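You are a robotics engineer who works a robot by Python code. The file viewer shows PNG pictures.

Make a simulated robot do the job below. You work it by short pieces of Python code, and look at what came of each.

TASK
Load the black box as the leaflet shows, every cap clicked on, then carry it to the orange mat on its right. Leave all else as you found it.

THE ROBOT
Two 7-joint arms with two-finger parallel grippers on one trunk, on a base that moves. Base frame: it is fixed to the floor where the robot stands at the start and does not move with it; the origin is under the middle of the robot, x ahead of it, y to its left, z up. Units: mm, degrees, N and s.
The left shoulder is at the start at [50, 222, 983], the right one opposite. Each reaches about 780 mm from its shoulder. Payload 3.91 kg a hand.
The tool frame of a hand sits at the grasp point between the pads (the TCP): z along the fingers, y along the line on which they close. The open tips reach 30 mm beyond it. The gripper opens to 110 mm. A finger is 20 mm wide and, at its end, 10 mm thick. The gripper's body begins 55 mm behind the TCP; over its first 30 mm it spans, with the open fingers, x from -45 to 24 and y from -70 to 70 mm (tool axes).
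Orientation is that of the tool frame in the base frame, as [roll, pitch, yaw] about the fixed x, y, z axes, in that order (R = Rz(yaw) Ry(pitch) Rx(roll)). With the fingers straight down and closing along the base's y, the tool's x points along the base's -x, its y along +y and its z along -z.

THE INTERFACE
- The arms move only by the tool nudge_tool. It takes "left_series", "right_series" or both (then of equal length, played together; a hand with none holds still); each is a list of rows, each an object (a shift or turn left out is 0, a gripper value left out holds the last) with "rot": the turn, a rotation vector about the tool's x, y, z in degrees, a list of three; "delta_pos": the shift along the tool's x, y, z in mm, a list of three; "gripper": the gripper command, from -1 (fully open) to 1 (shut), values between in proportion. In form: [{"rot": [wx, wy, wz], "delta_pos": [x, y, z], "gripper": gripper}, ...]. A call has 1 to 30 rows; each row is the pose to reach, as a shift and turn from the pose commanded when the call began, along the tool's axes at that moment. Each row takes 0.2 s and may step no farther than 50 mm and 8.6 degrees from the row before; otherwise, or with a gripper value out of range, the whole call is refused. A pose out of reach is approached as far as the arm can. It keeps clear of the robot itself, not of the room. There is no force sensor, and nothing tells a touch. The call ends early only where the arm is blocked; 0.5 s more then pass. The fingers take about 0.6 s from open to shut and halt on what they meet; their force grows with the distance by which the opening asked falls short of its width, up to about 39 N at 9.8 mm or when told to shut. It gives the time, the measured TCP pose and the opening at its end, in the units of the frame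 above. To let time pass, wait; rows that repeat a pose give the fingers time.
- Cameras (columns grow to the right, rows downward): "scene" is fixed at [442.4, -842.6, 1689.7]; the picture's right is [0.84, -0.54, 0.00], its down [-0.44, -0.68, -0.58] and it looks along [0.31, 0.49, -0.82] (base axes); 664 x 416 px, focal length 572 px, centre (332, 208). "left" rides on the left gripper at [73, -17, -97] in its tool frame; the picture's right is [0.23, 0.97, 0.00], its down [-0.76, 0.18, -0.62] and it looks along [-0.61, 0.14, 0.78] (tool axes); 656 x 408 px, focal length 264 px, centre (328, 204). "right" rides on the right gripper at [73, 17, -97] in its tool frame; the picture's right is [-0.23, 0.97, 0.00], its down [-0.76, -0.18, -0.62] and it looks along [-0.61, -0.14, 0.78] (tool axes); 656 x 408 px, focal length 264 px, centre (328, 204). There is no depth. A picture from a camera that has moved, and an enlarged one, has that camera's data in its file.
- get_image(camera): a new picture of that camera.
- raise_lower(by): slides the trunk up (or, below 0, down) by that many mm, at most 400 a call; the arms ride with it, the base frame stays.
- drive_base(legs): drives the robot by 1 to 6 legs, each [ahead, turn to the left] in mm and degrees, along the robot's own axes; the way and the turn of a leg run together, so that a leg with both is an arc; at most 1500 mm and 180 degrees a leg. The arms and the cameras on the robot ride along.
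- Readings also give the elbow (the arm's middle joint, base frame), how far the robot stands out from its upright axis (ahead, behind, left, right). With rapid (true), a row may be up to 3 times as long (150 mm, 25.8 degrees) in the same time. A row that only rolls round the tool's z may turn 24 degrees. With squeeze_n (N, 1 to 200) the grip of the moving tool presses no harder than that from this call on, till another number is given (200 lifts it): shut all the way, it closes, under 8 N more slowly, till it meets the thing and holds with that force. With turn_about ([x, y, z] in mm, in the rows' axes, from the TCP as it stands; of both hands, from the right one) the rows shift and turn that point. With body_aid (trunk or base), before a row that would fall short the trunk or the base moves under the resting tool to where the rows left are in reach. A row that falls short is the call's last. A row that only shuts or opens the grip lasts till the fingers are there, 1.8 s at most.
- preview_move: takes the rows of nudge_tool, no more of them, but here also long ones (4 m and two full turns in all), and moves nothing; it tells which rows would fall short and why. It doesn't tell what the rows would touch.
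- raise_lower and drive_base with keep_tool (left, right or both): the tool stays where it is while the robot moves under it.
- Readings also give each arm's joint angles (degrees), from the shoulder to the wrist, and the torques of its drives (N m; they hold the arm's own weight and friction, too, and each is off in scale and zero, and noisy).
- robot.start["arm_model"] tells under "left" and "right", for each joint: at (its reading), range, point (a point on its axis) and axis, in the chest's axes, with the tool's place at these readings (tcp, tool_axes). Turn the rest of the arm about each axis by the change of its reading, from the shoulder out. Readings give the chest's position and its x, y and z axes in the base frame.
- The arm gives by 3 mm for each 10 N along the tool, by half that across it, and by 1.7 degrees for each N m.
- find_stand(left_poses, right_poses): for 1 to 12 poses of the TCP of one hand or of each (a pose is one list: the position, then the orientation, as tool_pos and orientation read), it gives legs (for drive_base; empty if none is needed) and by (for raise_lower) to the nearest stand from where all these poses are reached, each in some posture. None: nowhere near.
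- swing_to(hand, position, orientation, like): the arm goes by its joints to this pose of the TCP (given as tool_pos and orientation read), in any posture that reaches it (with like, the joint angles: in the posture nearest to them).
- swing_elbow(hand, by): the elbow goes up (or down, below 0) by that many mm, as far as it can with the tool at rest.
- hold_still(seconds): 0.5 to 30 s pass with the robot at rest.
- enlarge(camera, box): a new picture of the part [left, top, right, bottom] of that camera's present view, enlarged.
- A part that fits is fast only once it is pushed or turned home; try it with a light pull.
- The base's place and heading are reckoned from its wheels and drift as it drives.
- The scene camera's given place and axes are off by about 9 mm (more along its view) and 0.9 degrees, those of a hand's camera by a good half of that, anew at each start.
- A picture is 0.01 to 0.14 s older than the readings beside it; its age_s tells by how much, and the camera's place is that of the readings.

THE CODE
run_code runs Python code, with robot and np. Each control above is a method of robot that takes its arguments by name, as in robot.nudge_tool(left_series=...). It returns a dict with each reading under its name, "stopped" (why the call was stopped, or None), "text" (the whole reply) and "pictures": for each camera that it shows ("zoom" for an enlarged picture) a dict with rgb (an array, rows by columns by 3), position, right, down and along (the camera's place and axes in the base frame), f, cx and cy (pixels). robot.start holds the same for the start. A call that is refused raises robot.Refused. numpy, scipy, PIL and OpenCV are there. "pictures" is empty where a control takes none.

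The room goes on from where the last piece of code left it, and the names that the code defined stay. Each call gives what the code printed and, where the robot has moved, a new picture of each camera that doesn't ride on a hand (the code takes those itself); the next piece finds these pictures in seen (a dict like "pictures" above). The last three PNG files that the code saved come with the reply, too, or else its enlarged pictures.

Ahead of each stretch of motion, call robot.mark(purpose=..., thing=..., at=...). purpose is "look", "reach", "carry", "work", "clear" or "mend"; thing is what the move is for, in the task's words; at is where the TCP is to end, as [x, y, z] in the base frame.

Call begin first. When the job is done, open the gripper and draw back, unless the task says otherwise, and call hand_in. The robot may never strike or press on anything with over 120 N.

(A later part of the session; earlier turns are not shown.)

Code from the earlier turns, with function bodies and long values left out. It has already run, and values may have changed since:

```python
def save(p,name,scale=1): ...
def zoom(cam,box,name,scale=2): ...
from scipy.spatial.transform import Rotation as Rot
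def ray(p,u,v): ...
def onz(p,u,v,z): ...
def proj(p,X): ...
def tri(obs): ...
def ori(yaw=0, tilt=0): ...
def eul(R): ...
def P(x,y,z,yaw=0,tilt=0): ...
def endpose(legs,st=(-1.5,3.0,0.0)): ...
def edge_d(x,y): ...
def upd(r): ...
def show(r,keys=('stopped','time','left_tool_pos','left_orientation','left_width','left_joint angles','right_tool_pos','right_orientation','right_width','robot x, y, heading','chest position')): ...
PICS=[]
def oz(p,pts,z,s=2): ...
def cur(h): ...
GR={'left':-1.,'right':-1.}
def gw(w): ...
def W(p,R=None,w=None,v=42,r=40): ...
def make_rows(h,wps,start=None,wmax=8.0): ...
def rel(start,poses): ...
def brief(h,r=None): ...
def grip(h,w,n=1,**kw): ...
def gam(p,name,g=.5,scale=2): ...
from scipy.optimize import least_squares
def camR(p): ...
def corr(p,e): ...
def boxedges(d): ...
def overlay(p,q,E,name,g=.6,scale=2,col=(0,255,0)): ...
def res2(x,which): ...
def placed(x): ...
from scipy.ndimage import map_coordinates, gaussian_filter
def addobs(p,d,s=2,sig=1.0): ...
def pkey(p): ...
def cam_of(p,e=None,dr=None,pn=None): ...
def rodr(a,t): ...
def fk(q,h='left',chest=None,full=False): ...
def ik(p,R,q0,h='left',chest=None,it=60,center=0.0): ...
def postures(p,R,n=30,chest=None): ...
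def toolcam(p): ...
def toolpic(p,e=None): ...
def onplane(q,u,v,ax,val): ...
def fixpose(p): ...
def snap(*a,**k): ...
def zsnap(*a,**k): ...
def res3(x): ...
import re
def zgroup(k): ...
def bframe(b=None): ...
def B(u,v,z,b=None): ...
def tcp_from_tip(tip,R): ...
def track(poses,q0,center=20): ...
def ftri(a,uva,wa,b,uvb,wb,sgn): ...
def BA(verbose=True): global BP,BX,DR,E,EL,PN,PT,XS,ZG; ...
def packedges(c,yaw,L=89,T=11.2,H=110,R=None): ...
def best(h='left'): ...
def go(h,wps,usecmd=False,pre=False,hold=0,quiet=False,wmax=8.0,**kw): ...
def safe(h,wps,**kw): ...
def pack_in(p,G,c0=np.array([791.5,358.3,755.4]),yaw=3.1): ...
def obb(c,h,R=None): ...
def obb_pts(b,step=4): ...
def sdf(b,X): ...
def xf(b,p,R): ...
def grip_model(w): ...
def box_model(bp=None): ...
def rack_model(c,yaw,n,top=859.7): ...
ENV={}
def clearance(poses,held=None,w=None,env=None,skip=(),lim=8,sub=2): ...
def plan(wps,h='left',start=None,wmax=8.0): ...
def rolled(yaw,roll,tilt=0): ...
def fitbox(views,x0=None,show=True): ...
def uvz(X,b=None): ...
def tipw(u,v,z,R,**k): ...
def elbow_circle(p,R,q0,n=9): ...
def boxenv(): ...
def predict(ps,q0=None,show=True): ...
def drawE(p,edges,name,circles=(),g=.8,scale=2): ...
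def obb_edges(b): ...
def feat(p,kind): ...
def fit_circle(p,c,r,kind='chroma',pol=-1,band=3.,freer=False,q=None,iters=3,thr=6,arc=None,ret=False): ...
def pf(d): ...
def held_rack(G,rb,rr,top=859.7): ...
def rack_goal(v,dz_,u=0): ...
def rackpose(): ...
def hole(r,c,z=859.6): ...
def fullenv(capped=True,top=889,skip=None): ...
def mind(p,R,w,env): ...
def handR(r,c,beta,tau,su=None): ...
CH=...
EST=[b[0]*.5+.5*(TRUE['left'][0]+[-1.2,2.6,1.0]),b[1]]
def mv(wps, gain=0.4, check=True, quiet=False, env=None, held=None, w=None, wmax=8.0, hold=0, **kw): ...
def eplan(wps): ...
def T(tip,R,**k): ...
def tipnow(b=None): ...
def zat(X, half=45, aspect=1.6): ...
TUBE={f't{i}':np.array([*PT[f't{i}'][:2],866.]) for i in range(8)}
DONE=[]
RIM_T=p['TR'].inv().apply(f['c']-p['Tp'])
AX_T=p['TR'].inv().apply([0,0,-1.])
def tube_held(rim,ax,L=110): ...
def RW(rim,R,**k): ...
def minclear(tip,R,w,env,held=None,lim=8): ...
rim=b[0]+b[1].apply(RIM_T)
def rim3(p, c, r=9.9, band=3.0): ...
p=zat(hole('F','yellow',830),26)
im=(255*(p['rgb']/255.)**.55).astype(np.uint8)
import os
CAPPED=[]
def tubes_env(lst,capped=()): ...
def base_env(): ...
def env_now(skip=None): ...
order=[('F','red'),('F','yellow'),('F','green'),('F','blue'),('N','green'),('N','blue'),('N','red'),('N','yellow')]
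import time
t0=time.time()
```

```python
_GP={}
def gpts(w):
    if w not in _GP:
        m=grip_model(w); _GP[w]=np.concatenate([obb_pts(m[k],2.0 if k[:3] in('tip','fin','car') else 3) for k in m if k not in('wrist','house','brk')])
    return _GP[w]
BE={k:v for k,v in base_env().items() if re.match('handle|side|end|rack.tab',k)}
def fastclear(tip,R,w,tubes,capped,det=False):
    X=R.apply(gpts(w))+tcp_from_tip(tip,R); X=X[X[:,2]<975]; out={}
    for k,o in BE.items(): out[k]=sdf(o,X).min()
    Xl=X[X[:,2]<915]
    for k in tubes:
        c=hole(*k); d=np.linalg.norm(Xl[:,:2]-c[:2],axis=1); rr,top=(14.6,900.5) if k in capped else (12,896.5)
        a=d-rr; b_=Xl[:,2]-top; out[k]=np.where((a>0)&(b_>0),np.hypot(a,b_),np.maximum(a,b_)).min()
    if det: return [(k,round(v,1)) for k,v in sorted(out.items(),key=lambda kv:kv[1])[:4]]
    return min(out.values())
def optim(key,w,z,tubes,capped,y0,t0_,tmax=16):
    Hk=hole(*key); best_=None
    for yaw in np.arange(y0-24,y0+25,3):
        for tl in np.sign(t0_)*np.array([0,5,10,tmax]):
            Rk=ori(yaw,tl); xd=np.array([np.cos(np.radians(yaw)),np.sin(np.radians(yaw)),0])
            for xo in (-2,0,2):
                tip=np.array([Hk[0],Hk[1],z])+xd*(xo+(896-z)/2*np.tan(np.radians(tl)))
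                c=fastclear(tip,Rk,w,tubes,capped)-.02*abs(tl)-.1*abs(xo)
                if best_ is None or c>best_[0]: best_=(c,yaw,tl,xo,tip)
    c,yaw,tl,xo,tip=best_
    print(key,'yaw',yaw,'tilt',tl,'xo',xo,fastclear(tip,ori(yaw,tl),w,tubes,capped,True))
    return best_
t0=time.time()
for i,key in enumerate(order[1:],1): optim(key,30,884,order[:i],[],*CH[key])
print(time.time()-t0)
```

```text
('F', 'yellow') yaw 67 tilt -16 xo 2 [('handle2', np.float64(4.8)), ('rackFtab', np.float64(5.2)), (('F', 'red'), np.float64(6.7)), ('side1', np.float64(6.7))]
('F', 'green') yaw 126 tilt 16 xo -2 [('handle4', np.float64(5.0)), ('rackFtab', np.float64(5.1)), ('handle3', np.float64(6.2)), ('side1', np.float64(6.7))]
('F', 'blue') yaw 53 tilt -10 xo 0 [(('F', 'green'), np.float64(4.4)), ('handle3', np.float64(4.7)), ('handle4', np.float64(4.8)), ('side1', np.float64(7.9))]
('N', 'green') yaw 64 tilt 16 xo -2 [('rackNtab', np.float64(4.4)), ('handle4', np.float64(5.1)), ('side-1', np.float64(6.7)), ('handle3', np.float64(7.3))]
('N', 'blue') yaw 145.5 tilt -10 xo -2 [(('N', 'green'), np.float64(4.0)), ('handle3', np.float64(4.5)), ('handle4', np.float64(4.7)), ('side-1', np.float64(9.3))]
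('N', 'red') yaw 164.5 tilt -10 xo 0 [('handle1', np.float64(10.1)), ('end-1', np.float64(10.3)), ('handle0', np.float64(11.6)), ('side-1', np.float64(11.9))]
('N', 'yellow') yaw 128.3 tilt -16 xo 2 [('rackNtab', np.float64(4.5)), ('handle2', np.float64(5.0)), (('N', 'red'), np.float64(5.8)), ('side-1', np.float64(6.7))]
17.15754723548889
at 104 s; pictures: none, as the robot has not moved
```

```python
allk=list(order)
for key in allk:
    oth=[k for k in allk if k!=key and k[0]==key[0]]
    for cp in ([],oth):
        print('capped' if cp else 'open  ',end=' '); optim(key,34,887,oth,cp,*CH[key])
```

```text
open   ('F', 'red') yaw 49.5 tilt -16 xo 2 [('handle1', np.float64(4.9)), (('F', 'yellow'), np.float64(5.1)), ('side1', np.float64(9.7)), ('end-1', np.float64(11.5))]
capped ('F', 'red') yaw 52.5 tilt -16 xo 2 [('handle1', np.float64(3.7)), (('F', 'yellow'), np.float64(3.9)), ('side1', np.float64(9.7)), ('end-1', np.float64(11.8))]
open   ('F', 'yellow') yaw 64 tilt -16 xo 2 [('handle2', np.float64(4.6)), ('rackFtab', np.float64(5.0)), (('F', 'red'), np.float64(6.1)), ('handle3', np.float64(9.5))]
capped ('F', 'yellow') yaw 67 tilt -16 xo 2 [('handle2', np.float64(3.3)), (('F', 'red'), np.float64(3.5)), ('rackFtab', np.float64(5.9)), ('handle3', np.float64(7.8))]
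open   ('F', 'green') yaw 129 tilt 16 xo -2 [('handle4', np.float64(4.7)), ('rackFtab', np.float64(4.8)), (('F', 'blue'), np.float64(5.9)), ('handle3', np.float64(7.9))]
capped ('F', 'green') yaw 126 tilt 16 xo -2 [(('F', 'blue'), np.float64(3.4)), ('handle4', np.float64(3.4)), ('rackFtab', np.float64(5.8)), ('handle3', np.float64(6.1))]
open   ('F', 'blue') yaw 53 tilt -16 xo -2 [(('F', 'green'), np.float64(5.6)), ('handle3', np.float64(6.7)), ('handle4', np.float64(7.9)), ('side1', np.float64(9.9))]
capped ('F', 'blue') yaw 59 tilt -16 xo -2 [('handle3', np.float64(4.3)), (('F', 'green'), np.float64(4.5)), ('handle4', np.float64(4.6)), ('side1', np.float64(9.7))]
open   ('N', 'green') yaw 61 tilt 16 xo -2 [('rackNtab', np.float64(4.0)), (('N', 'blue'), np.float64(5.0)), ('handle4', np.float64(5.0)), ('handle3', np.float64(9.3))]
capped ('N', 'green') yaw 64 tilt 16 xo 0 [('handle4', np.float64(2.6)), ('rackNtab', np.float64(3.1)), (('N', 'blue'), np.float64(4.4)), ('handle3', np.float64(5.6))]
open   ('N', 'blue') yaw 139.5 tilt -16 xo -2 [(('N', 'green'), np.float64(5.7)), ('handle3', np.float64(6.0)), ('handle4', np.float64(6.8)), ('side-1', np.float64(10.1))]
capped ('N', 'blue') yaw 136.5 tilt -16 xo -2 [(('N', 'green'), np.float64(3.4)), ('handle3', np.float64(4.6)), ('handle4', np.float64(5.1)), ('side-1', np.float64(9.9))]
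open   ('N', 'red') yaw 143.5 tilt -16 xo 2 [('handle1', np.float64(4.2)), (('N', 'yellow'), np.float64(5.0)), ('side-1', np.float64(9.7)), ('end-1', np.float64(11.7))]
capped ('N', 'red') yaw 140.5 tilt -16 xo 2 [('handle1', np.float64(3.0)), (('N', 'yellow'), np.float64(3.7)), ('side-1', np.float64(9.7)), ('handle0', np.float64(11.9))]
open   ('N', 'yellow') yaw 131.3 tilt -16 xo 2 [('rackNtab', np.float64(4.1)), ('handle2', np.float64(5.0)), (('N', 'red'), np.float64(5.1)), ('side-1', np.float64(9.7))]
capped ('N', 'yellow') yaw 128.3 tilt -16 xo 2 [(('N', 'red'), np.float64(2.7)), ('handle2', np.float64(3.6)), ('rackNtab', np.float64(5.1)), ('handle3', np.float64(8.4))]
at 104 s; pictures: none, as the robot has not moved
```

```python
CT={('F','red'):(52.5,-15),('F','yellow'):(66,-16),('F','green'):(127,16),('F','blue'):(53,-11),('N','green'):(64,16),('N','blue'):(143,-11),('N','red'):(150,-12),('N','yellow'):(128.5,-16)}
def esttip(): return EST[0]+EST[1].apply([0,0,30])
def outv(r): return (B(0,1,0)-B(0,0,0))*(1 if r=='F' else -1)
def plan_reach(name,key,frm,yaw=None,zc=945,depth=13,w=36,out=14,mid=None):
    Rg=ori(CT[key][0] if yaw is None else yaw,CT[key][1]); c=TUBE[name]; t=esttip(); R0=EST[1]; o=outv(frm[0])
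    wps=[T([t[0],t[1],912],R0,v=30,r=12),T(np.r_[t[:2],zc]+o*out,R0,v=44,r=25)]
    if mid: wps+=mid(Rg)
    wps+=[T([c[0],c[1]-12,925],Rg,w=w,v=46,r=30),T([c[0],c[1],890],Rg,v=32,r=15),T([c[0],c[1],866-depth],Rg,v=20)]
    ps=eplan(wps); predict(ps); wz=clearance(ps,env=env_now(),lim=7)
    return wps
wps=plan_reach('t1',('F','yellow'),('F','red'),zc=940)
for q in eplan(wps): print((q[0]+q[1].apply([0,0,30])).round(0),end=' ')
```

```text
own: end q [  61.  135.  -82.   84.  -54.   86. -112.] max err 0.0 min elbow z 1108.0 max j6 93
13 rows; near: [((4.0, 0), ('tip-', 'tubeFred0')), ((4.0, 0), ('tip-', 'tubeFred150')), ((4.1, 12), ('tip-', 't1_0')), ((4.2, 12), ('tip+', 't1_0')), ((4.4, 0), ('tip+', 'tubeFred120')), ((4.4, 0), ('tip+', 'tubeFred150')), ((4.4, 11), ('tip+', 't1_45')), ((4.4, 11), ('tip-', 't1_45')), ((4.5, 0), ('tip-', 'tubeFred120')), ((5.6, 0), ('fin+', 'handle1')), ((5.9, 0), ('tip+', 'tubeFred90')), ((6.1, 0), ('tip+', 'tubeFred0'))]
[780. 199. 899.] [790. 204. 934.] [786. 248. 938.] [778. 293. 936.] [771. 337. 934.] [764. 382. 932.] [756. 427. 930.] [749. 472. 928.] [741. 517. 926.] [737. 549. 910.] [737. 556. 883.] [737. 556. 863.] [737. 556. 853.]
at 104 s; pictures: none, as the robot has not moved
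```

```python
COL=dict(t0='red',t1='yellow',t2='green',t3='blue',t4='green',t5='blue',t6='red',t7='yellow')
def do_reach(name,wps):
    global PG,FG
    robot.mark(purpose='reach',thing=COL[name]+' tube',at=list(wps[-1]['p']))
    b=mv(wps,gain=.3)
    PG=zat(TUBE[name],40); FG=fit_circle(PG,TUBE[name],9.92,kind='lum',pol=1,band=4); 
    print('tip',tipnow(b).round(1),'rim',FG, 'in tool',PG['TR'].inv().apply(FG['c']-PG['Tp']).round(2), 'r free',fit_circle(PG,FG['c'],9.92,kind='lum',pol=1,freer=True)['r'])
    drawE(PG,[],'Lg.png',circles=[(FG['c'],9.9)],scale=1)
do_reach('t1',wps)
_=zsnap('scene',[150,0,270,75],'Sg.png',scale=1)
```

```text
t 106.9 at [740.6 564.9 883.1] err [0.4 1.4 1.2] [0.1 0.  0. ] w 36.4 q [  60  135  -82   84  -52   85 -113] elbow z 1115.7
tip [737.2 557.4 854.2] rim {'c': array([739.04769292, 555.85131799, 866.        ]), 'r': 9.92, 'n': 89, 'rms': 0.06089217935014729} in tool [ 3.89 -2.26 18.85] r free 9.884173477128789
at 107 s; pictures: scene, Lg.png, Sg.png
```

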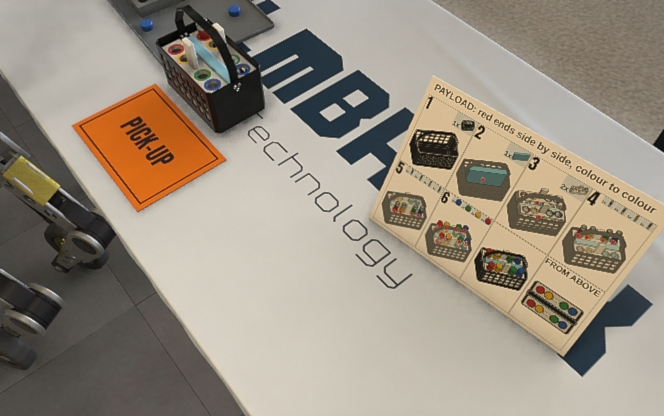

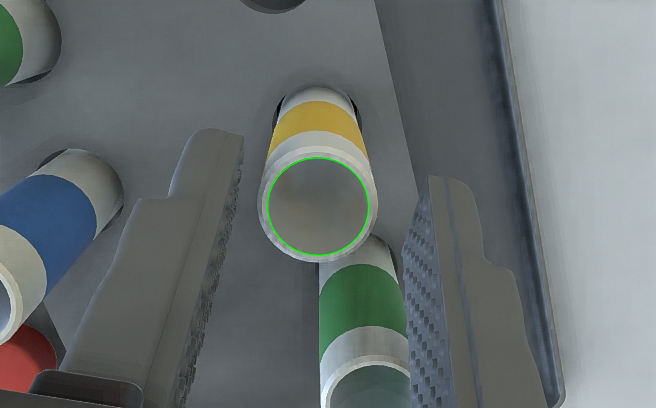

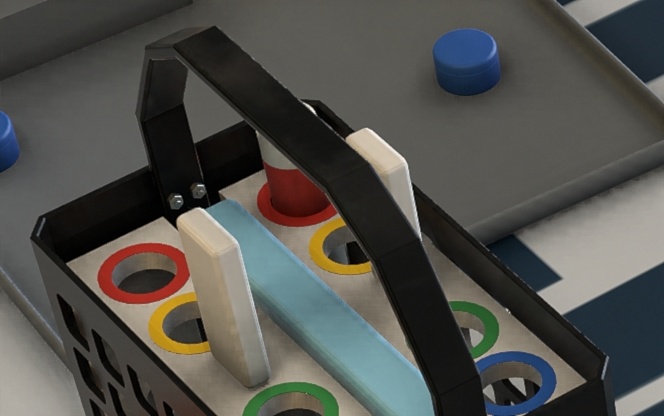

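```python
def update_tubes(skip):
    pw=snap('left'); PICS.pop()
    for k,c in TUBE.items():
        if k==skip: continue
        f=fit_circle(pw,c,9.92,kind='lum',pol=1,band=3.5)
        if f and f['n']>=55: print(k,c.round(1),'->',f['c'].round(1),f['n']); TUBE[k]=f['c']
def do_close(name,depth=13,sq=12):
    global RIM_T,AX_T,PC
    Rm=PG['TR']; rt=Rm.inv().apply(FG['c']-PG['Tp']); tipz=(PG['Tp']+Rm.apply([0,0,30]))[2]
    d=Rm.apply([0,rt[1]+.18,0]); 
    if abs(866-depth-tipz)>.8: d=d+[0,0,866-depth-tipz]
    rows=[]
    if np.linalg.norm(d)>.8:
        dl=list(map(float,EST[1].inv().apply(d))); rows=[dict(delta_pos=dl,gripper=gw(31)),dict(delta_pos=dl,gripper=1)]; EST[0]=EST[0]+d
    else: rows=[dict(gripper=1)]
    r=upd(robot.nudge_tool(left_series=rows,squeeze_n=sq)); GR['left']=1
    PC=zat(FG['c'],35); X,f=rim3(PC,FG['c']); RIM_T=PC['TR'].inv().apply(X-PC['Tp']); AX_T=PC['TR'].inv().apply([0,0,-1.])
    print('t',r['time'],'w',r['left_width'],r['stopped'],'shift',d.round(1),'rim',X.round(1),'RIM_T',RIM_T.round(2),f['n'],'EST-meas',(EST[0]-PC['Tp']).round(1))
    assert 22<r['left_width']<24.5
def plan_carry(name,key,zc=1003,vout=45,side=True):
    H=HM.get(key,hole(*key)); Rh=ori(*CT[key]); r0=EST[0]+EST[1].apply(RIM_T); o=outv(key[0]); ud=B(1,0,0)-B(0,0,0)
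    # keep the measured tilt of the tube upright
    wps=[RW([r0[0],r0[1],945],EST[1],v=35,r=25),RW([r0[0]+3,r0[1]-60,zc],EST[1],v=46,r=50)]
    if side:
        A=np.r_[H[:2],zc]+o*vout-ud*45; A2=np.r_[H[:2],zc]+o*vout*.75-ud*4
        wps+=[RW(A,Rh,v=46,r=30),RW(A2,Rh,v=36,r=15)]
    wps+=[RW([H[0],H[1],zc-3],Rh,v=26,r=8),RW([H[0],H[1],976],Rh,v=16)]
    ps=eplan(wps); predict(ps)
    clearance(ps,tube_held(RIM_T,AX_T),23,env=env_now(name),skip=[('tube','stand'),('tube','tray'),('tube','rack.$')],lim=12)
    print(*[(q[0]+q[1].apply(RIM_T)).round(0) for q in ps])
    return wps
HM={('F','yellow'):np.array([782.6,160.0,859.6])}
for k in TUBE: 
    if k!='t1': TUBE[k]=TUBE[k]+[1.8,-.4,0]
update_tubes('t1')
do_close('t1')
wps=plan_carry('t1',('F','yellow'))
```

```text
t2 [736.2 601.9 866. ] -> [736.8 602.6 866. ] 62
t4 [815.8 512.9 866. ] -> [816.  512.9 866. ] 90
t5 [813.4 559.3 866. ] -> [813.7 559.6 866. ] 90
t 108.3 w 22.9 None shift [ 1.9 -0.8 -1.2] rim [739.2 556.4 866.2] RIM_T [ 3.63 -0.1  17.75] 68 EST-meas [-0.3 -1.  -1.3]
   own: end q [-13. 129.   2.  82. -35.  77. -66.] max err 0.0 min elbow z 1119.0 max j6 98
16 rows; near: [((5.5, 15), ('tip+', 'handle3')), ((7.5, 15), ('tube0', 'rackFtab')), ((7.5, 15), ('tube135', 'rackFtab')), ((9.8, 14), ('tube90', 'rackFtab')), ((10.4, 15), ('tip+', 'handle2'))]
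[739. 555. 885.] [739. 555. 917.] [739. 547. 951.] [741. 517. 981.] [747. 479. 999.] [ 758.  438. 1003.] [ 770.  396. 1003.] [ 782.  355. 1003.] [ 793.  313. 1003.] [ 805.  272. 1003.] [ 816.  230. 1003.] [ 820.  193. 1003.] [ 807.  166. 1002.] [784. 160. 998.] [783. 160. 983.] [783. 160. 976.]
at 108 s; pictures: scene, 390_zoom.png
```

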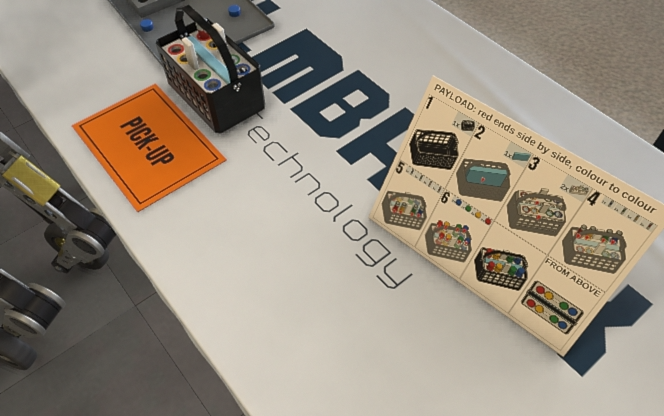

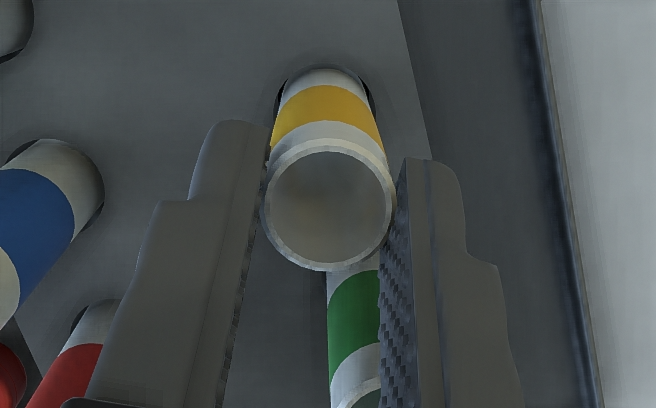

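```python
for i,key in enumerate(order[1:],1):
    Hk=hole(*key); Rk=ori(*CT[key])
    print(key,[(z,fastclear([Hk[0],Hk[1],z],Rk,23,order[:i],[],True)[0][1]) for z in (960,945,935,925,905,884)],[(z,fastclear([Hk[0],Hk[1],z],Rk,30,order[:i],[],True)[0][1]) for z in (905,895,884)])
```

```text
Traceback (most recent call last):
  File "code100", line 3, in <module>
    print(key,[(z,fastclear([Hk[0],Hk[1],z],Rk,23,order[:i],[],True)[0][1]) for z in (960,945,935,925,905,884)],[(z,fastclear([Hk[0],Hk[1],z],Rk,30,order[:i],[],True)[0][1]) for z in (905,895,884)])
                  ~~~~~~~~~^^^^^^^^^^^^^^^^^^^^^^^^^^^^^^^^^^^^^^^^^
  File "code95", line 13, in fastclear
    a=d-rr; b_=Xl[:,2]-top; out[k]=np.where((a>0)&(b_>0),np.hypot(a,b_),np.maximum(a,b_)).min()
                                   ~~~~~~~~~~~~~~~~~~~~~~~~~~~~~~~~~~~~~~~~~~~~~~~~~~~~~~~~~~^^
ValueError: zero-size array to reduction operation minimum which has no identity
at 108 s; pictures: none, as the robot has not moved
```

```python
def fastclear(tip,R,w,tubes,capped,det=False):
    X=R.apply(gpts(w))+tcp_from_tip(tip,R); X=X[X[:,2]<max(975,tip[2]+10)]; out={}
    for k,o in BE.items(): out[k]=sdf(o,X).min()
    Xl=X[X[:,2]<915]
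    for k in tubes if len(Xl) else []:
        c=hole(*k); d=np.linalg.norm(Xl[:,:2]-c[:2],axis=1); rr,top=(14.6,900.5) if k in capped else (12,896.5)
        a=d-rr; b_=Xl[:,2]-top; out[k]=np.where((a>0)&(b_>0),np.hypot(a,b_),np.maximum(a,b_)).min()
    if det: return [(k,round(float(v),1)) for k,v in sorted(out.items(),key=lambda kv:kv[1])[:4]]
    return min(out.values())
for i,key in enumerate(order[1:],1):
    Hk=hole(*key); Rk=ori(*CT[key])
    print(key,[(z,*fastclear([Hk[0],Hk[1],z],Rk,23,order[:i],[],True)[0]) for z in (960,945,935,925,905,884)],'\n      ',[(z,*fastclear([Hk[0],Hk[1],z],Rk,30,order[:i],[],True)[0]) for z in (925,915,905,895,884)])
```

```text
('F', 'yellow') [(960, 'handle3', 4.8), (945, 'handle3', 5.9), (935, 'handle3', 4.1), (925, 'handle3', 4.2), (905, 'rackFtab', 4.8), (884, 'rackFtab', 4.8)] 
       [(925, 'handle3', 1.3), (915, 'handle3', 2.7), (905, 'handle2', 3.9), (895, 'rackFtab', 4.6), (884, 'rackFtab', 4.6)]
('F', 'green') [(960, 'handle3', 4.8), (945, 'handle3', 6.0), (935, 'handle3', 4.2), (925, 'handle3', 4.3), (905, 'rackFtab', 4.6), (884, 'rackFtab', 4.6)] 
       [(925, 'handle3', 1.3), (915, 'handle3', 2.8), (905, 'handle4', 4.2), (895, 'rackFtab', 4.5), (884, 'rackFtab', 4.5)]
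('F', 'blue') [(960, 'handle4', 8.1), (945, 'handle4', 6.1), (935, 'handle4', 6.3), (925, 'handle4', 5.4), (905, 'handle4', 8.2), (884, ('F', 'green'), 3.8)] 
       [(925, 'handle4', 3.1), (915, 'handle4', 4.5), (905, 'handle3', 5.8), (895, ('F', 'green'), 5.1), (884, ('F', 'green'), 3.1)]
('N', 'green') [(960, 'handle3', 4.0), (945, 'handle3', 5.2), (935, 'handle3', 3.7), (925, 'handle3', 3.7), (905, 'rackNtab', 4.1), (884, 'rackNtab', 4.1)] 
       [(925, 'handle3', 0.9), (915, 'handle3', 2.4), (905, 'handle4', 3.7), (895, 'rackNtab', 4.2), (884, 'rackNtab', 4.2)]
('N', 'blue') [(960, 'handle4', 7.5), (945, 'handle4', 5.7), (935, 'handle4', 6.1), (925, 'handle4', 5.4), (905, 'handle4', 8.5), (884, ('N', 'green'), 2.9)] 
       [(925, 'handle4', 3.3), (915, 'handle3', 4.8), (905, 'handle3', 6.2), (895, ('N', 'green'), 3.8), (884, ('N', 'green'), 1.8)]
('N', 'red') [(960, 'handle2', 17.0), (945, 'handle1', 8.2), (935, 'handle1', 6.6), (925, 'handle1', 6.6), (905, 'handle1', 9.1), (884, 'handle1', 8.1)] 
       [(925, 'handle1', 4.5), (915, 'handle1', 5.3), (905, 'handle1', 6.6), (895, 'handle1', 6.1), (884, 'handle1', 5.9)]
('N', 'yellow') [(960, 'handle3', 4.0), (945, 'handle3', 5.2), (935, 'handle3', 3.7), (925, 'handle3', 3.7), (905, 'rackNtab', 4.2), (884, 'rackNtab', 4.2)] 
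       [(925, 'handle3', 0.9), (915, 'handle2', 2.3), (905, 'handle2', 3.6), (895, 'rackNtab', 4.2), (884, 'rackNtab', 4.2)]
at 108 s; pictures: none, as the robot has not moved
```

```python
def tube_bottom(p,rim,ax):
    # centre of the round bottom from its outline (far arc), at the known depth along the tube
    q=cam_of(p); c=rim+ax*98; view=c-q['position']; d=np.linalg.norm(view); view/=d
    e1=ax-view*(ax@view); e1/=np.linalg.norm(e1); e2=np.cross(view,e1)
    g=feat(p,'lum'); t=np.radians(np.linspace(-75,75,50)); s_=np.arange(-3,3.01,.1); o=np.zeros(2)
    for it in range(3):
        D=np.cos(t)[:,None]*e1+np.sin(t)[:,None]*e2; X=c+o[0]*e1+o[1]*e2+(12+s_[None,:,None])*D[:,None,:]
        uv=proj(q,X.reshape(-1,3)).reshape(len(t),len(s_),2); val=map_coordinates(g,[uv[...,1]-.5,uv[...,0]-.5],order=1)
        gr=-(val[:,4:]-val[:,:-4]); k=gr.argmax(1); rr=12+s_[k+2]; P2=o+np.stack([np.cos(t),np.sin(t)],1)*rr[:,None]
        so=least_squares(lambda x:np.linalg.norm(P2-x,axis=1)-12,o,loss='cauchy',f_scale=.2); o=so.x
    X=c+o[0]*e1+o[1]*e2; X=q['position']+(X-q['position'])*(c[2]-q['position'][2])/(X[2]-q['position'][2])
    return X,int((np.abs(so.fun)<.4).sum())
def do_carry(name,key,wps):
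    global HV
    robot.mark(purpose='carry',thing=COL[name]+' tube',at=list(wps[-1]['p']+[0,0,-80]))
    b=mv(wps,gain=.3); rim=b[0]+b[1].apply(RIM_T); H=HM.get(key,hole(*key))
    p=zat(rim-[0,0,50],36); fr=fit_circle(p,H,18,band=4); X,f=rim3(p,rim); bt,n=tube_bottom(p,X,p['TR'].apply(AX_T))
    print('ring',fr['c'].round(1),fr['n'],'rim',X.round(1),'bottom',bt.round(1),n,'EST rim',(EST[0]+EST[1].apply(RIM_T)).round(1))
    HV=dict(ring=fr['c'],rim=X,bot=bt)
    drawE(p,[],'Lh.png',circles=[(fr['c'],18),(X,9.9),(bt,12)],scale=2)
do_carry('t1',('F','yellow'),wps)
_=zsnap('scene',[150,0,270,75],'Sg.png',scale=1)
```

```text
t 112.0 at [784.7 168.4 991.4] err [-1.3  0.7 -0.7] [ 0.1  0.1 -0. ] w 23.0 q [-12 132  -1  82 -32  76 -68] elbow z 1199.5
ring [782.9 159.7 859.6] 49 rim [781.4 161.  974.9] bottom [780.8 160.7 876.9] 50 EST rim [782.2 160.2 975.8]
at 112 s; pictures: scene, Lh.png, Sg.png
```

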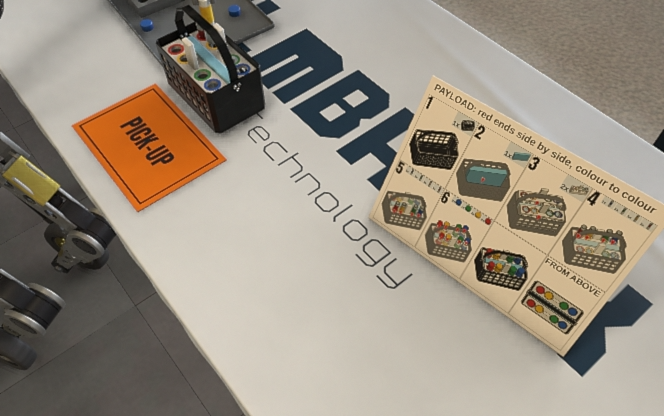

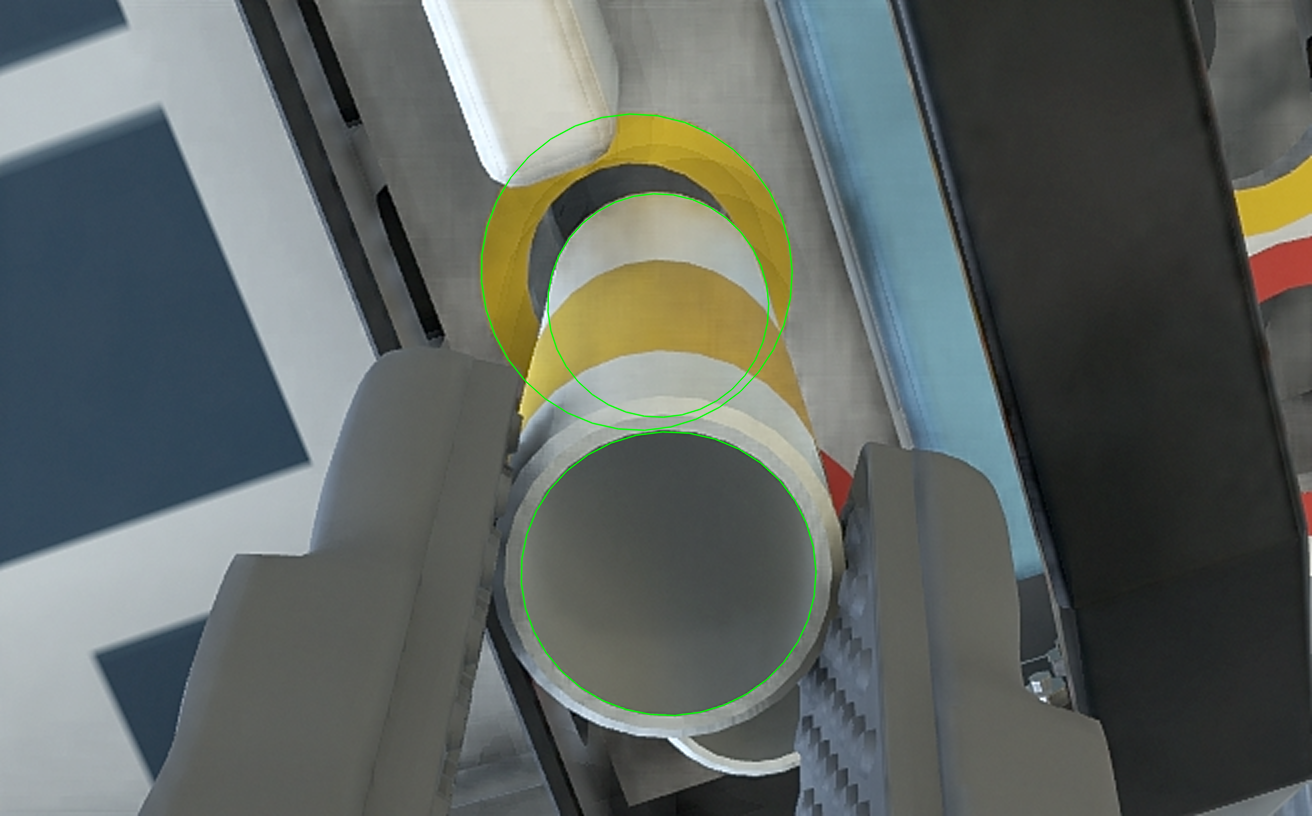

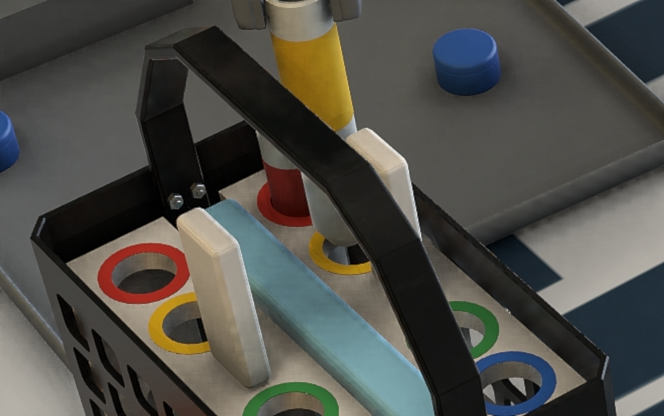

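```python
def do_insert(name,key,bias=(0,0),zt=895.6):
    rE=EST[0]+EST[1].apply(RIM_T); Rh=EST[1]
    d=HV['ring'][:2]-(HV['bot'][:2]*.6+HV['rim'][:2]*.4); xy=rE[:2]+d; xy2=xy+np.array(bias)
    wps=[RW([*xy,rE[2]-7],Rh,v=10,r=0),RW([*xy2,910],Rh,v=24,r=0),RW([*xy2,zt],Rh,v=16)]
    robot.mark(purpose='carry',thing=COL[name]+' tube',at=list(wps[-1]['p']))
    b=mv(wps,gain=.2); rim=b[0]+b[1].apply(RIM_T)
    p=zat(rim,40); X,f=rim3(p,rim); fr=fit_circle(p,HV['ring'],18)
    print('corr',d.round(1),'rim',X.round(1),'slip',(p['TR'].inv().apply(X-p['Tp'])-RIM_T).round(1),'ring',fr and (fr['c'].round(1),fr['n']))
    save(p,'Li.png',1); return X
X=do_insert('t1',('F','yellow'),bias=(0,1.0))
_=zsnap('scene',[150,0,270,75],'Sg.png',scale=1)
```

```text
t 113.5 at [788.  166.5 912.5] err [ 0.5 -1.4  0.9] [ 0.1  0.1 -0. ] w 23.0 q [-17 126  -3  88 -37  65 -68] elbow z 1176.6
corr [ 1.9 -1.1] rim [784.6 158.9 896.5] slip [-0.1  0.  -0.1] ring (array([783.6, 158.6, 859.6]), 24)
at 113 s; pictures: scene, Li.png, Sg.png
```

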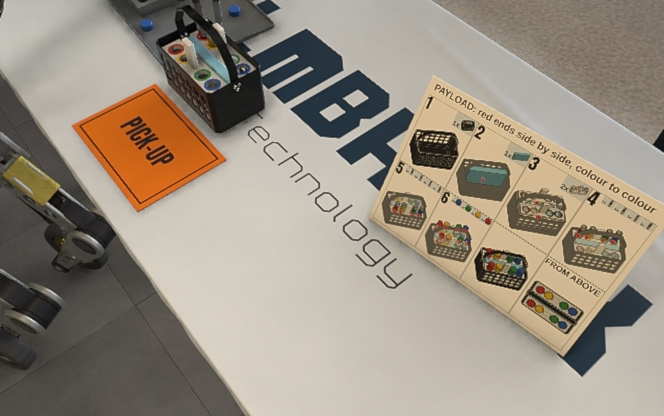

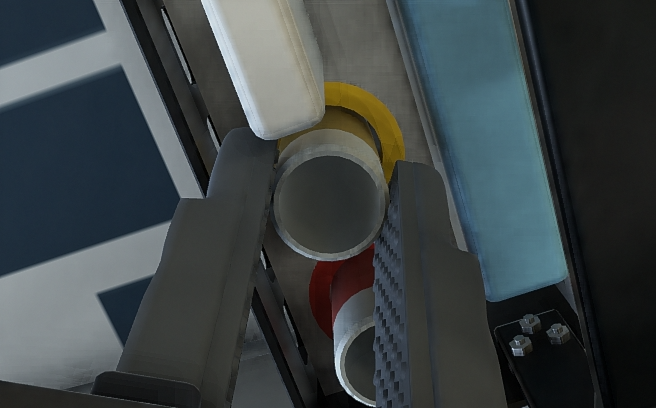

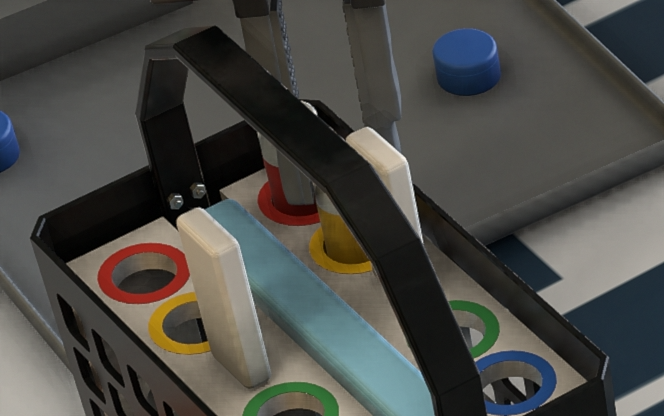

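```python
def do_release(name,key,w=30):
    robot.mark(purpose='clear',thing=COL[name]+' tube',at=list(EST[0]))
    grip('left',w,1,squeeze_n=200)
    b=best(); rim=b[0]+b[1].apply(RIM_T); p=zat(rim,40); X,f=rim3(p,rim); print('released: rim',X.round(1),f['n'],'box frame',np.round(uvz(X),1))
    if key not in DONE: DONE.append(key)
    TUBE.pop(name,None); RIMS[key]=X
RIMS={('F','red'):np.array([778.7,197.4,896.0])}
def plan_reach(name,key,frm,yaw=None,zc=945,depth=13,w=36,out=16,mid=None,turn_at=None):
    Rg=ori(CT[key][0] if yaw is None else yaw,CT[key][1]); c=TUBE[name]; t=esttip(); R0=EST[1]; o=outv(frm[0]); ud=B(1,0,0)-B(0,0,0)
    wps=[T([t[0],t[1],904],R0,v=25,r=6),T(np.r_[t[:2],zc]+o*out,R0,v=40,r=20)]
    if turn_at is not None: wps+=[T(turn_at,R0,v=46,r=40)]
    if mid: wps+=mid(Rg)
    wps+=[T([c[0],c[1]-10,920],Rg,w=w,v=46,r=30),T([c[0],c[1],888],Rg,v=32,r=15),T([c[0],c[1],866-depth],Rg,v=20)]
    ps=eplan(wps); predict(ps); wz=clearance(ps,env=env_now(),lim=7,skip=[('tip',name)],sub=3)
    print(*[(q[0]+q[1].apply([0,0,30])).round(0) for q in ps])
    return wps
do_release('t1',('F','yellow'))
wps=plan_reach('t2',('F','green'),('F','yellow'),turn_at=B(-100,56,950))
```

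```text
grip left w 29.7 pos [787.3, 167.9, 912.2] None
released: rim [783.7 160.3 897.5] 75 box frame [-34.9  37.9 897.5]
   own: end q [ 25. 137. -78.  90. -53.  69. -48.] max err 0.0 min elbow z 1178.0 max j6 80
16 rows; near: [((2.6, 0), ('tip+', 'tubeFyellow150')), ((3.0, 0), ('tip+', 'tubeFyellow0')), ((3.1, 0), ('tip+', 'tubeFyellow120')), ((4.3, 0), ('tip-', 'tubeFyellow0')), ((4.3, 0), ('tip-', 'tubeFyellow150')), ((4.6, 0), ('tip-', 'rackFtab')), ((5.2, 0), ('tip-', 'tubeFyellow120')), ((5.6, 0), ('tip+', 'tubeFyellow30')), ((5.7, 0), ('fin+', 'handle2')), ((6.5, 0), ('tip+', 'tubeFyellow90')), ((6.7, 0), ('tip-', 'tubeFyellow30'))]
[784. 160. 897.] [794. 161. 930.] [797. 195. 948.] [793. 238. 948.] [787. 278. 945.] [781. 320. 942.] [775. 361. 938.] [769. 403. 935.] [762. 444. 931.] [755. 486. 928.] [748. 527. 925.] [741. 568. 922.] [737. 596. 908.] [737. 602. 882.] [737. 603. 863.] [737. 603. 853.]
at 114 s; pictures: scene, 409_zoom.png
```

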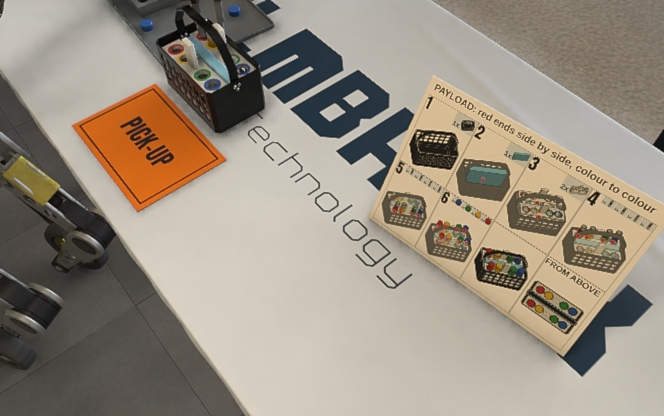

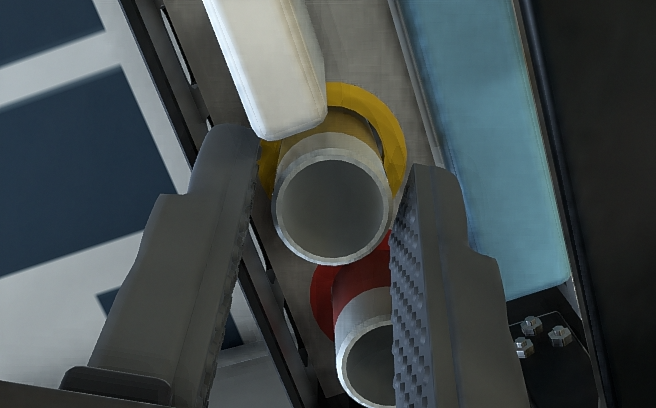

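```python
do_reach('t2',wps)
_=zsnap('scene',[150,0,270,75],'Sg.png',scale=1)
```

```text
t 117.7 at [742.1 595.4 882.9] err [ 0.4 -0.6  1. ] [-0.1 -0.1 -0.3] w 36.0 q [ 36 136 -77  90 -63  76 -44] elbow z 1178.5
tip [737.3 602.  854. ] rim {'c': array([736.22569014, 602.79094496, 866.        ]), 'r': 9.92, 'n': 62, 'rms': 0.07095740369394546} in tool [-4.47  0.35 18.79] r free 9.876940329266263
at 118 s; pictures: scene, Lg.png, Sg.png
```

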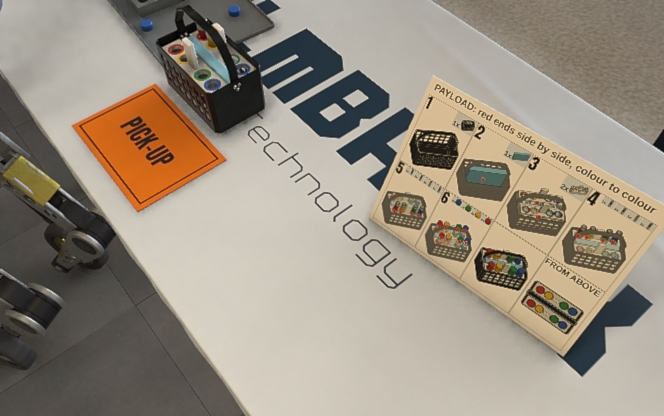

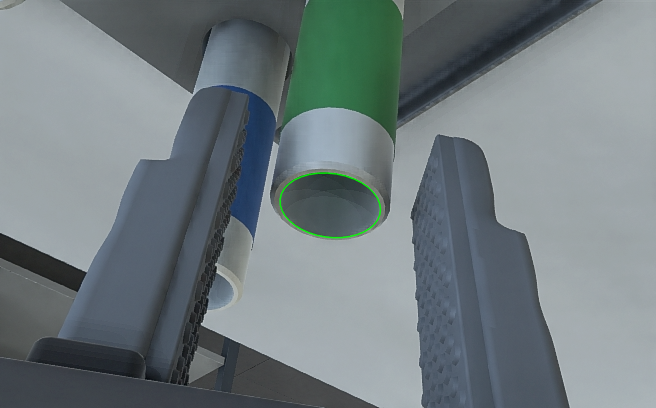

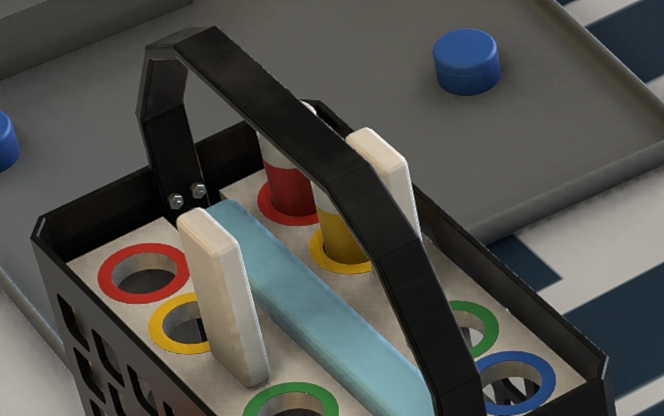

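```python
update_tubes('t2')
do_close('t2')
f=fit_circle(PC,FG['c'],9.92,kind='lum',pol=1); print(f, PC['TR'].inv().apply(f['c']-PC['Tp']).round(2))
save(PC,'Lg.png',1)
wps=plan_carry('t2',('F','green'))
```

```text
t6 [810.5 606.2 866. ] -> [810.9 606.6 866. ] 75
t7 [808.5 652.7 866. ] -> [808.5 653.5 866. ] 79
t 119.1 w 22.9 None shift [-0.4 -0.3 -1. ] rim [739.1 599.4 869.7] RIM_T [-1.87 -0.11 12.6 ] 53 EST-meas [-0.7  0.3 -0.2]
{'c': array([736.34611721, 602.73256606, 866.        ]), 'r': 9.92, 'n': 51, 'rms': 0.10162303467352589} [-4.97  0.11 17.36]
   own: end q [-55. 143.  44.  47. -55. 110.   2.] max err 2.7 min elbow z 1136.0 max j6 115
18 rows; near: [((3.2, 17), ('tip+', 'handle3')), ((7.7, 15), ('tube0', 'rackFtab')), ((7.7, 15), ('tube45', 'rackFtab')), ((10.3, 17), ('tube90', 'rackFtab')), ((10.4, 15), ('tube135', 'rackFtab')), ((10.9, 17), ('tip+', 'handle4'))]
[738. 600. 890.] [738. 600. 923.] [739. 586. 958.] [741. 553. 987.] [ 748.  513. 1001.] [ 757.  470. 1003.] [ 767.  427. 1003.] [ 776.  383. 1003.] [ 786.  340. 1003.] [ 796.  297. 1003.] [ 805.  254. 1003.] [ 815.  211. 1003.] [ 825.  168. 1003.] [ 828.  129. 1003.] [ 817.  100. 1002.] [793.  93. 999.] [791.  93. 984.] [791.  93. 976.]
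at 119 s; pictures: scene, Lg.png
```

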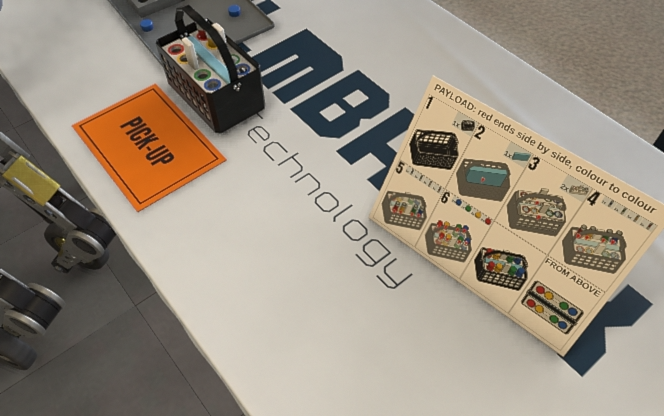

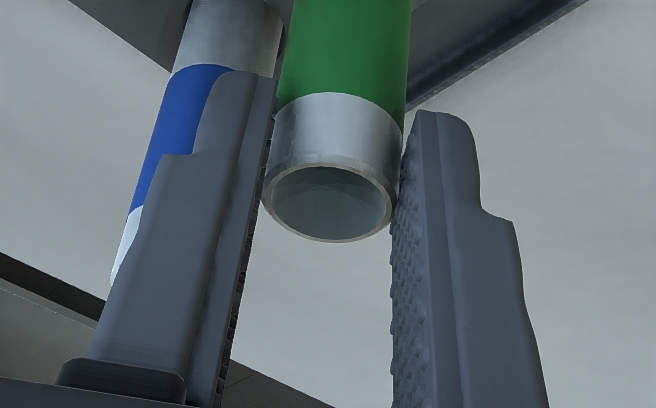

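```python
RIM_T=np.array([-4.9,0,17.4])
wps=plan_carry('t2',('F','green'),zc=998,vout=42)
st,poses=make_rows('left',wps,(EST[0],EST[1]))
print(robot.preview_move(left_series=rel(st,poses))['text'])
tr=predict(poses)
for qq,e in tr: print(qq.round(),round(e,1))
```

```text
own: end q [-56. 144.  45.  44. -55. 111.   0.] max err 4.2 min elbow z 1133.0 max j6 115
18 rows; near: [((6.2, 17), ('tip+', 'handle3')), ((6.9, 15), ('tube0', 'rackFtab')), ((6.9, 15), ('tube45', 'rackFtab')), ((8.2, 15), ('tube135', 'rackFtab')), ((10.3, 17), ('tube90', 'rackFtab')), ((10.5, 16), ('tube135', 'side1')), ((10.5, 16), ('tube90', 'side1')), ((11.4, 12), ('tube135', 'tubeFred0')), ((11.4, 12), ('tube135', 'tubeFred30')), ((11.4, 12), ('tube90', 'tubeFred0')), ((11.4, 12), ('tube90', 'tubeFred30')), ((11.8, 17), ('tip+', 'handle4'))]
[736. 603. 886.] [736. 603. 919.] [736. 593. 952.] [738. 561. 981.] [744. 521. 996.] [753. 479. 998.] [762. 437. 998.] [772. 394. 998.] [781. 352. 998.] [791. 310. 998.] [800. 267. 998.] [809. 225. 998.] [819. 183. 998.] [825. 141. 998.] [821. 107. 998.] [800.  95. 996.] [791.  93. 984.] [791.  93. 976.]
left hand would fall short: row 15 (row 15: joint 2, 6 at its end (1 is at the shoulder); short by 7.0 mm and 0.0 degrees; another posture of the arm reaches the last pose; with body_aid the robot looks for a place from which the rows are in reach)
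   own: end q [-56. 144.  45.  44. -55. 111.   0.] max err 4.2 min elbow z 1133.0 max j6 115
[ 35. 137. -75.  90. -62.  79. -44.] 0.0
[ 34. 139. -71.  88. -60.  83. -46.] 0.0
[ 32. 141. -67.  86. -58.  88. -47.] 0.0
[ 29. 142. -60.  87. -55.  91. -44.] 0.0
[ 25. 142. -53.  87. -53.  94. -39.] 0.0
[ 20. 141. -46.  88. -50.  94. -34.] 0.0
[ 14. 140. -39.  87. -48.  94. -29.] 0.0
[  6. 139. -31.  85. -46.  95. -25.] 0.0
[ -2. 139. -24.  81. -43.  95. -21.] 0.0
[-10. 139. -16.  76. -40.  96. -19.] 0.0
[-19. 141. -10.  70. -37.  97. -18.] 0.0
[-29. 144.  -4.  62. -34.  98. -17.] 0.0
[-39. 147.   2.  51. -31. 102. -17.] 0.0
[-51. 147.  20.  36. -40. 110. -15.] 0.0
[-59. 147.  44.  29. -57. 115. -10.] 4.2
[-57. 147.  45.  35. -55. 114.  -5.] 0.0
[-56. 145.  45.  42. -55. 112.  -0.] 0.0
[-56. 144.  45.  44. -55. 111.   0.] 0.0
at 119 s; pictures: scene
```

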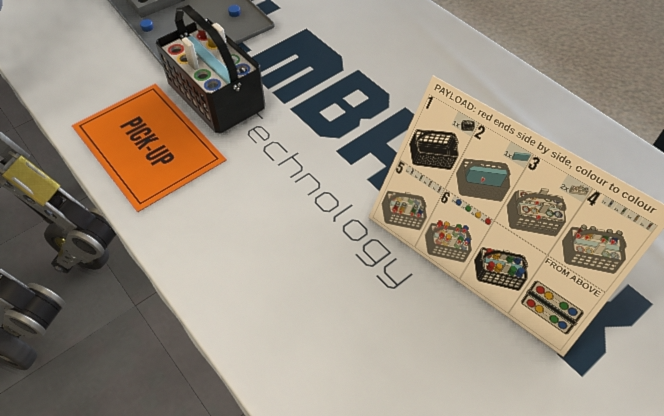

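```python
def showplan(wps,name,lim=12):
    st,poses=make_rows('left',wps,(EST[0],EST[1]))
    print(robot.preview_move(left_series=rel(st,poses))['text'][:200])
    tr=predict(poses)
    clearance(poses,tube_held(RIM_T,AX_T),23,env=env_now(name),skip=[('tube','stand'),('tube','tray'),('tube','rack.$')],lim=lim,sub=3)
    print(*[np.round(uvz(q[0]+q[1].apply(RIM_T))).astype(int) for q in poses])
    print(*[qq[[1,3,5]].round().astype(int) for qq,e in tr[-7:]])
key=('F','green'); H=hole(*key); r0=EST[0]+EST[1].apply(RIM_T); Rh=ori(*CT[key])
for ym in (127,112,100):
    Rm=ori(ym,16)
    wps=[RW([r0[0],r0[1],945],EST[1],v=35,r=25),RW([r0[0]+3,r0[1]-60,1000],EST[1],v=46,r=50),RW(B(-90,70,1000),Rm,v=46,r=30),RW(B(24,68,998),Rm,v=40,r=14),RW([H[0]+1,H[1]-1,995],Rh,v=20,r=8),RW([H[0],H[1],976],Rh,v=16)]
    print(ym); showplan(wps,'t2')
```

```text
127
every row is in reach
   own: end q [-56. 144.  44.  44. -55. 110.   0.] max err 2.3 min elbow z 1135.0 max j6 115
18 rows; near: [((6.2, 17), ('tip+', 'handle3')), ((6.5, 15), ('tube0', 'rackFtab')), ((6.6, 15), ('tube45', 'rackFtab')), ((7.2, 15), ('tube135', 'rackFtab')), ((7.8, 13), ('tube135', 'tubeFyellow0')), ((7.8, 13), ('tube90', 'tubeFyellow0')), ((7.8, 13), ('tube90', 'tubeFyellow30')), ((7.9, 12), ('tube135', 'tubeFred0')), ((7.9, 12), ('tube135', 'tubeFred30')), ((7.9, 12), ('tube90', 'tubeFred0')), ((7.9, 12), ('tube90', 'tubeFred30')), ((7.9, 13), ('tube135', 'tubeFyellow30')), ((9.3, 13), ('tube135', 'tubeFyellow150')), ((9.3, 13), ('tube90', 'tubeFyellow150'))]
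[-480   39  886] [-480   39  920] [-469   38  954] [-436   36  983] [-395   38  998] [-351   42 1000] [-307   47 1000] [-263   52 1000] [-219   56 1000] [-176   61 1000] [-132   66 1000] [ -88   69 1000] [-49  69 999] [-11  69 999] [ 24  63 998] [ 32  46 996] [ 33  38 984] [ 33  38 976]
[145  60  99] [147  52 102] [147  40 108] [147  30 115] [147  36 114] [145  42 112] [144  44 110]
112
every row is in reach
   own: end q [-56. 144.  46.  44. -56. 111.   1.] max err 0.0 min elbow z 1138.0 max j6 115
18 rows; near: [((6.2, 17), ('tip+', 'handle3')), ((6.7, 15), ('tube0', 'rackFtab')), ((6.9, 15), ('tube135', 'rackFtab')), ((6.9, 15), ('tube45', 'rackFtab')), ((7.6, 12), ('tube135', 'tubeFyellow0')), ((7.6, 12), ('tube135', 'tubeFyellow30')), ((7.6, 12), ('tube90', 'tubeFyellow0')), ((7.6, 12), ('tube90', 'tubeFyellow30')), ((8.1, 14), ('tube90', 'rackFtab')), ((8.4, 11), ('tube135', 'tubeFred0')), ((8.4, 11), ('tube135', 'tubeFred30')), ((8.4, 11), ('tube90', 'tubeFred0')), ((8.4, 11), ('tube90', 'tubeFred30')), ((9.7, 12), ('tube135', 'tubeFred150'))]
[-480   39  886] [-480   39  921] [-467   38  956] [-432   36  985] [-390   39  999] [-344   43 1000] [-299   48 1000] [-254   53 1000] [-209   57 1000] [-164   62 1000] [-119   67 1000] [ -76   70 1000] [-36  69 999] [  3  68 998] [ 26  59 997] [ 32  44 996] [ 33  38 984] [ 33  38 976]
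[145  62  98] [147  53 101] [147  40 109] [147  34 115] [146  37 114] [144  42 112] [144  44 111]
100
every row is in reach
   own: end q [-56. 144.  43.  44. -54. 110.  -0.] max err 0.0 min elbow z 1141.0 max j6 113
20 rows; near: [((6.2, 19), ('tip+', 'handle3')), ((6.6, 16), ('tube0', 'rackFtab')), ((6.6, 16), ('tube135', 'rackFtab')), ((6.6, 17), ('tube45', 'rackFtab')), ((8.4, 13), ('tube90', 'tubeFyellow0')), ((8.4, 13), ('tube90', 'tubeFyellow30')), ((8.6, 12), ('tube90', 'tubeFred0')), ((8.6, 12), ('tube90', 'tubeFred30')), ((8.8, 13), ('tube135', 'tubeFyellow0')), ((8.8, 13), ('tube135', 'tubeFyellow30')), ((9.2, 12), ('tube135', 'tubeFred0')), ((9.2, 12), ('tube135', 'tubeFred30')), ((9.3, 13), ('tube135', 'tubeFyellow150')), ((9.3, 13), ('tube90', 'tubeFyellow150'))]
[-480   39  886] [-480   39  920] [-469   38  954] [-436   36  983] [-395   38  998] [-351   42 1000] [-307   47 1000] [-263   52 1000] [-219   56 1000] [-175   61 1000] [-131   66 1000] [ -87   69 1000] [-49  69 999] [-10  69 999] [ 22  64 998] [ 27  58 997] [ 30  50 996] [ 33  42 994] [ 33  38 984] [ 33  38 976]
[147  50 103] [147  40 110] [147  37 112] [147  37 113] [146  38 113] [145  42 111] [144  44 110]
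at 119 s; pictures: scene
```

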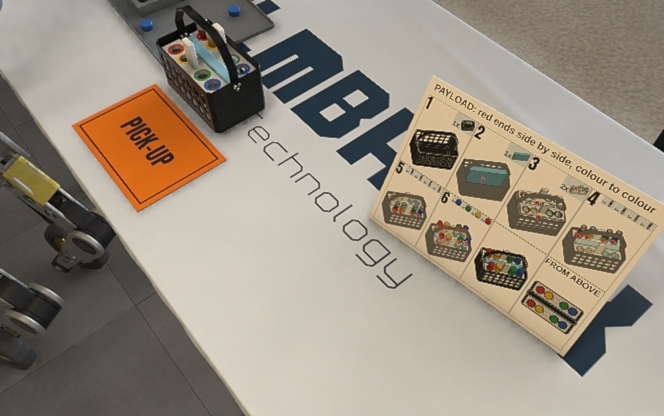

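```python
Rm=ori(104,16)
wps=[RW([r0[0],r0[1],945],EST[1],v=35,r=25),RW([r0[0]+3,r0[1]-60,1005],EST[1],v=46,r=50),RW(B(-80,73,1010),Rm,v=46,r=30),RW(B(28,70,997),Rm,v=34,r=14),RW(B(34,38.5,993),Rh,v=20,r=6),RW([H[0]+.3,H[1]-.5,976],Rh,v=16)]
showplan(wps,'t2')
```

```text
every row is in reach
   own: end q [-57. 143.  47.  43. -57. 111.   1.] max err 0.0 min elbow z 1136.0 max j6 114
20 rows; near: [((6.4, 19), ('tip+', 'handle3')), ((7.7, 17), ('tube0', 'rackFtab')), ((7.7, 17), ('tube45', 'rackFtab')), ((9.1, 16), ('tube135', 'rackFtab')), ((10.0, 17), ('tube135', 'side1')), ((10.0, 17), ('tube90', 'side1')), ((10.4, 16), ('tube45', 'side1')), ((10.5, 16), ('tube0', 'side1')), ((10.6, 13), ('tube135', 'tubeFyellow0')), ((10.6, 13), ('tube135', 'tubeFyellow30')), ((10.6, 13), ('tube90', 'tubeFyellow0')), ((10.6, 13), ('tube90', 'tubeFyellow30')), ((10.8, 19), ('tube90', 'rackFtab')), ((11.5, 12), ('tube135', 'tubeFred0'))]
[-480   39  886] [-480   39  920] [-470   38  954] [-438   36  985] [-398   38 1003] [-354   42 1006] [-310   47 1007] [-266   52 1007] [-222   57 1008] [-178   62 1009] [-134   67 1009] [ -90   72 1009] [ -55   72 1007] [ -22   71 1003] [ 10  70 999] [ 28  63 996] [ 31  54 995] [ 33  43 994] [ 34  38 984] [ 33  38 976]
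[147  50 103] [147  40 109] [147  35 114] [147  35 114] [146  38 114] [144  41 112] [143  43 111]
at 119 s; pictures: scene
```

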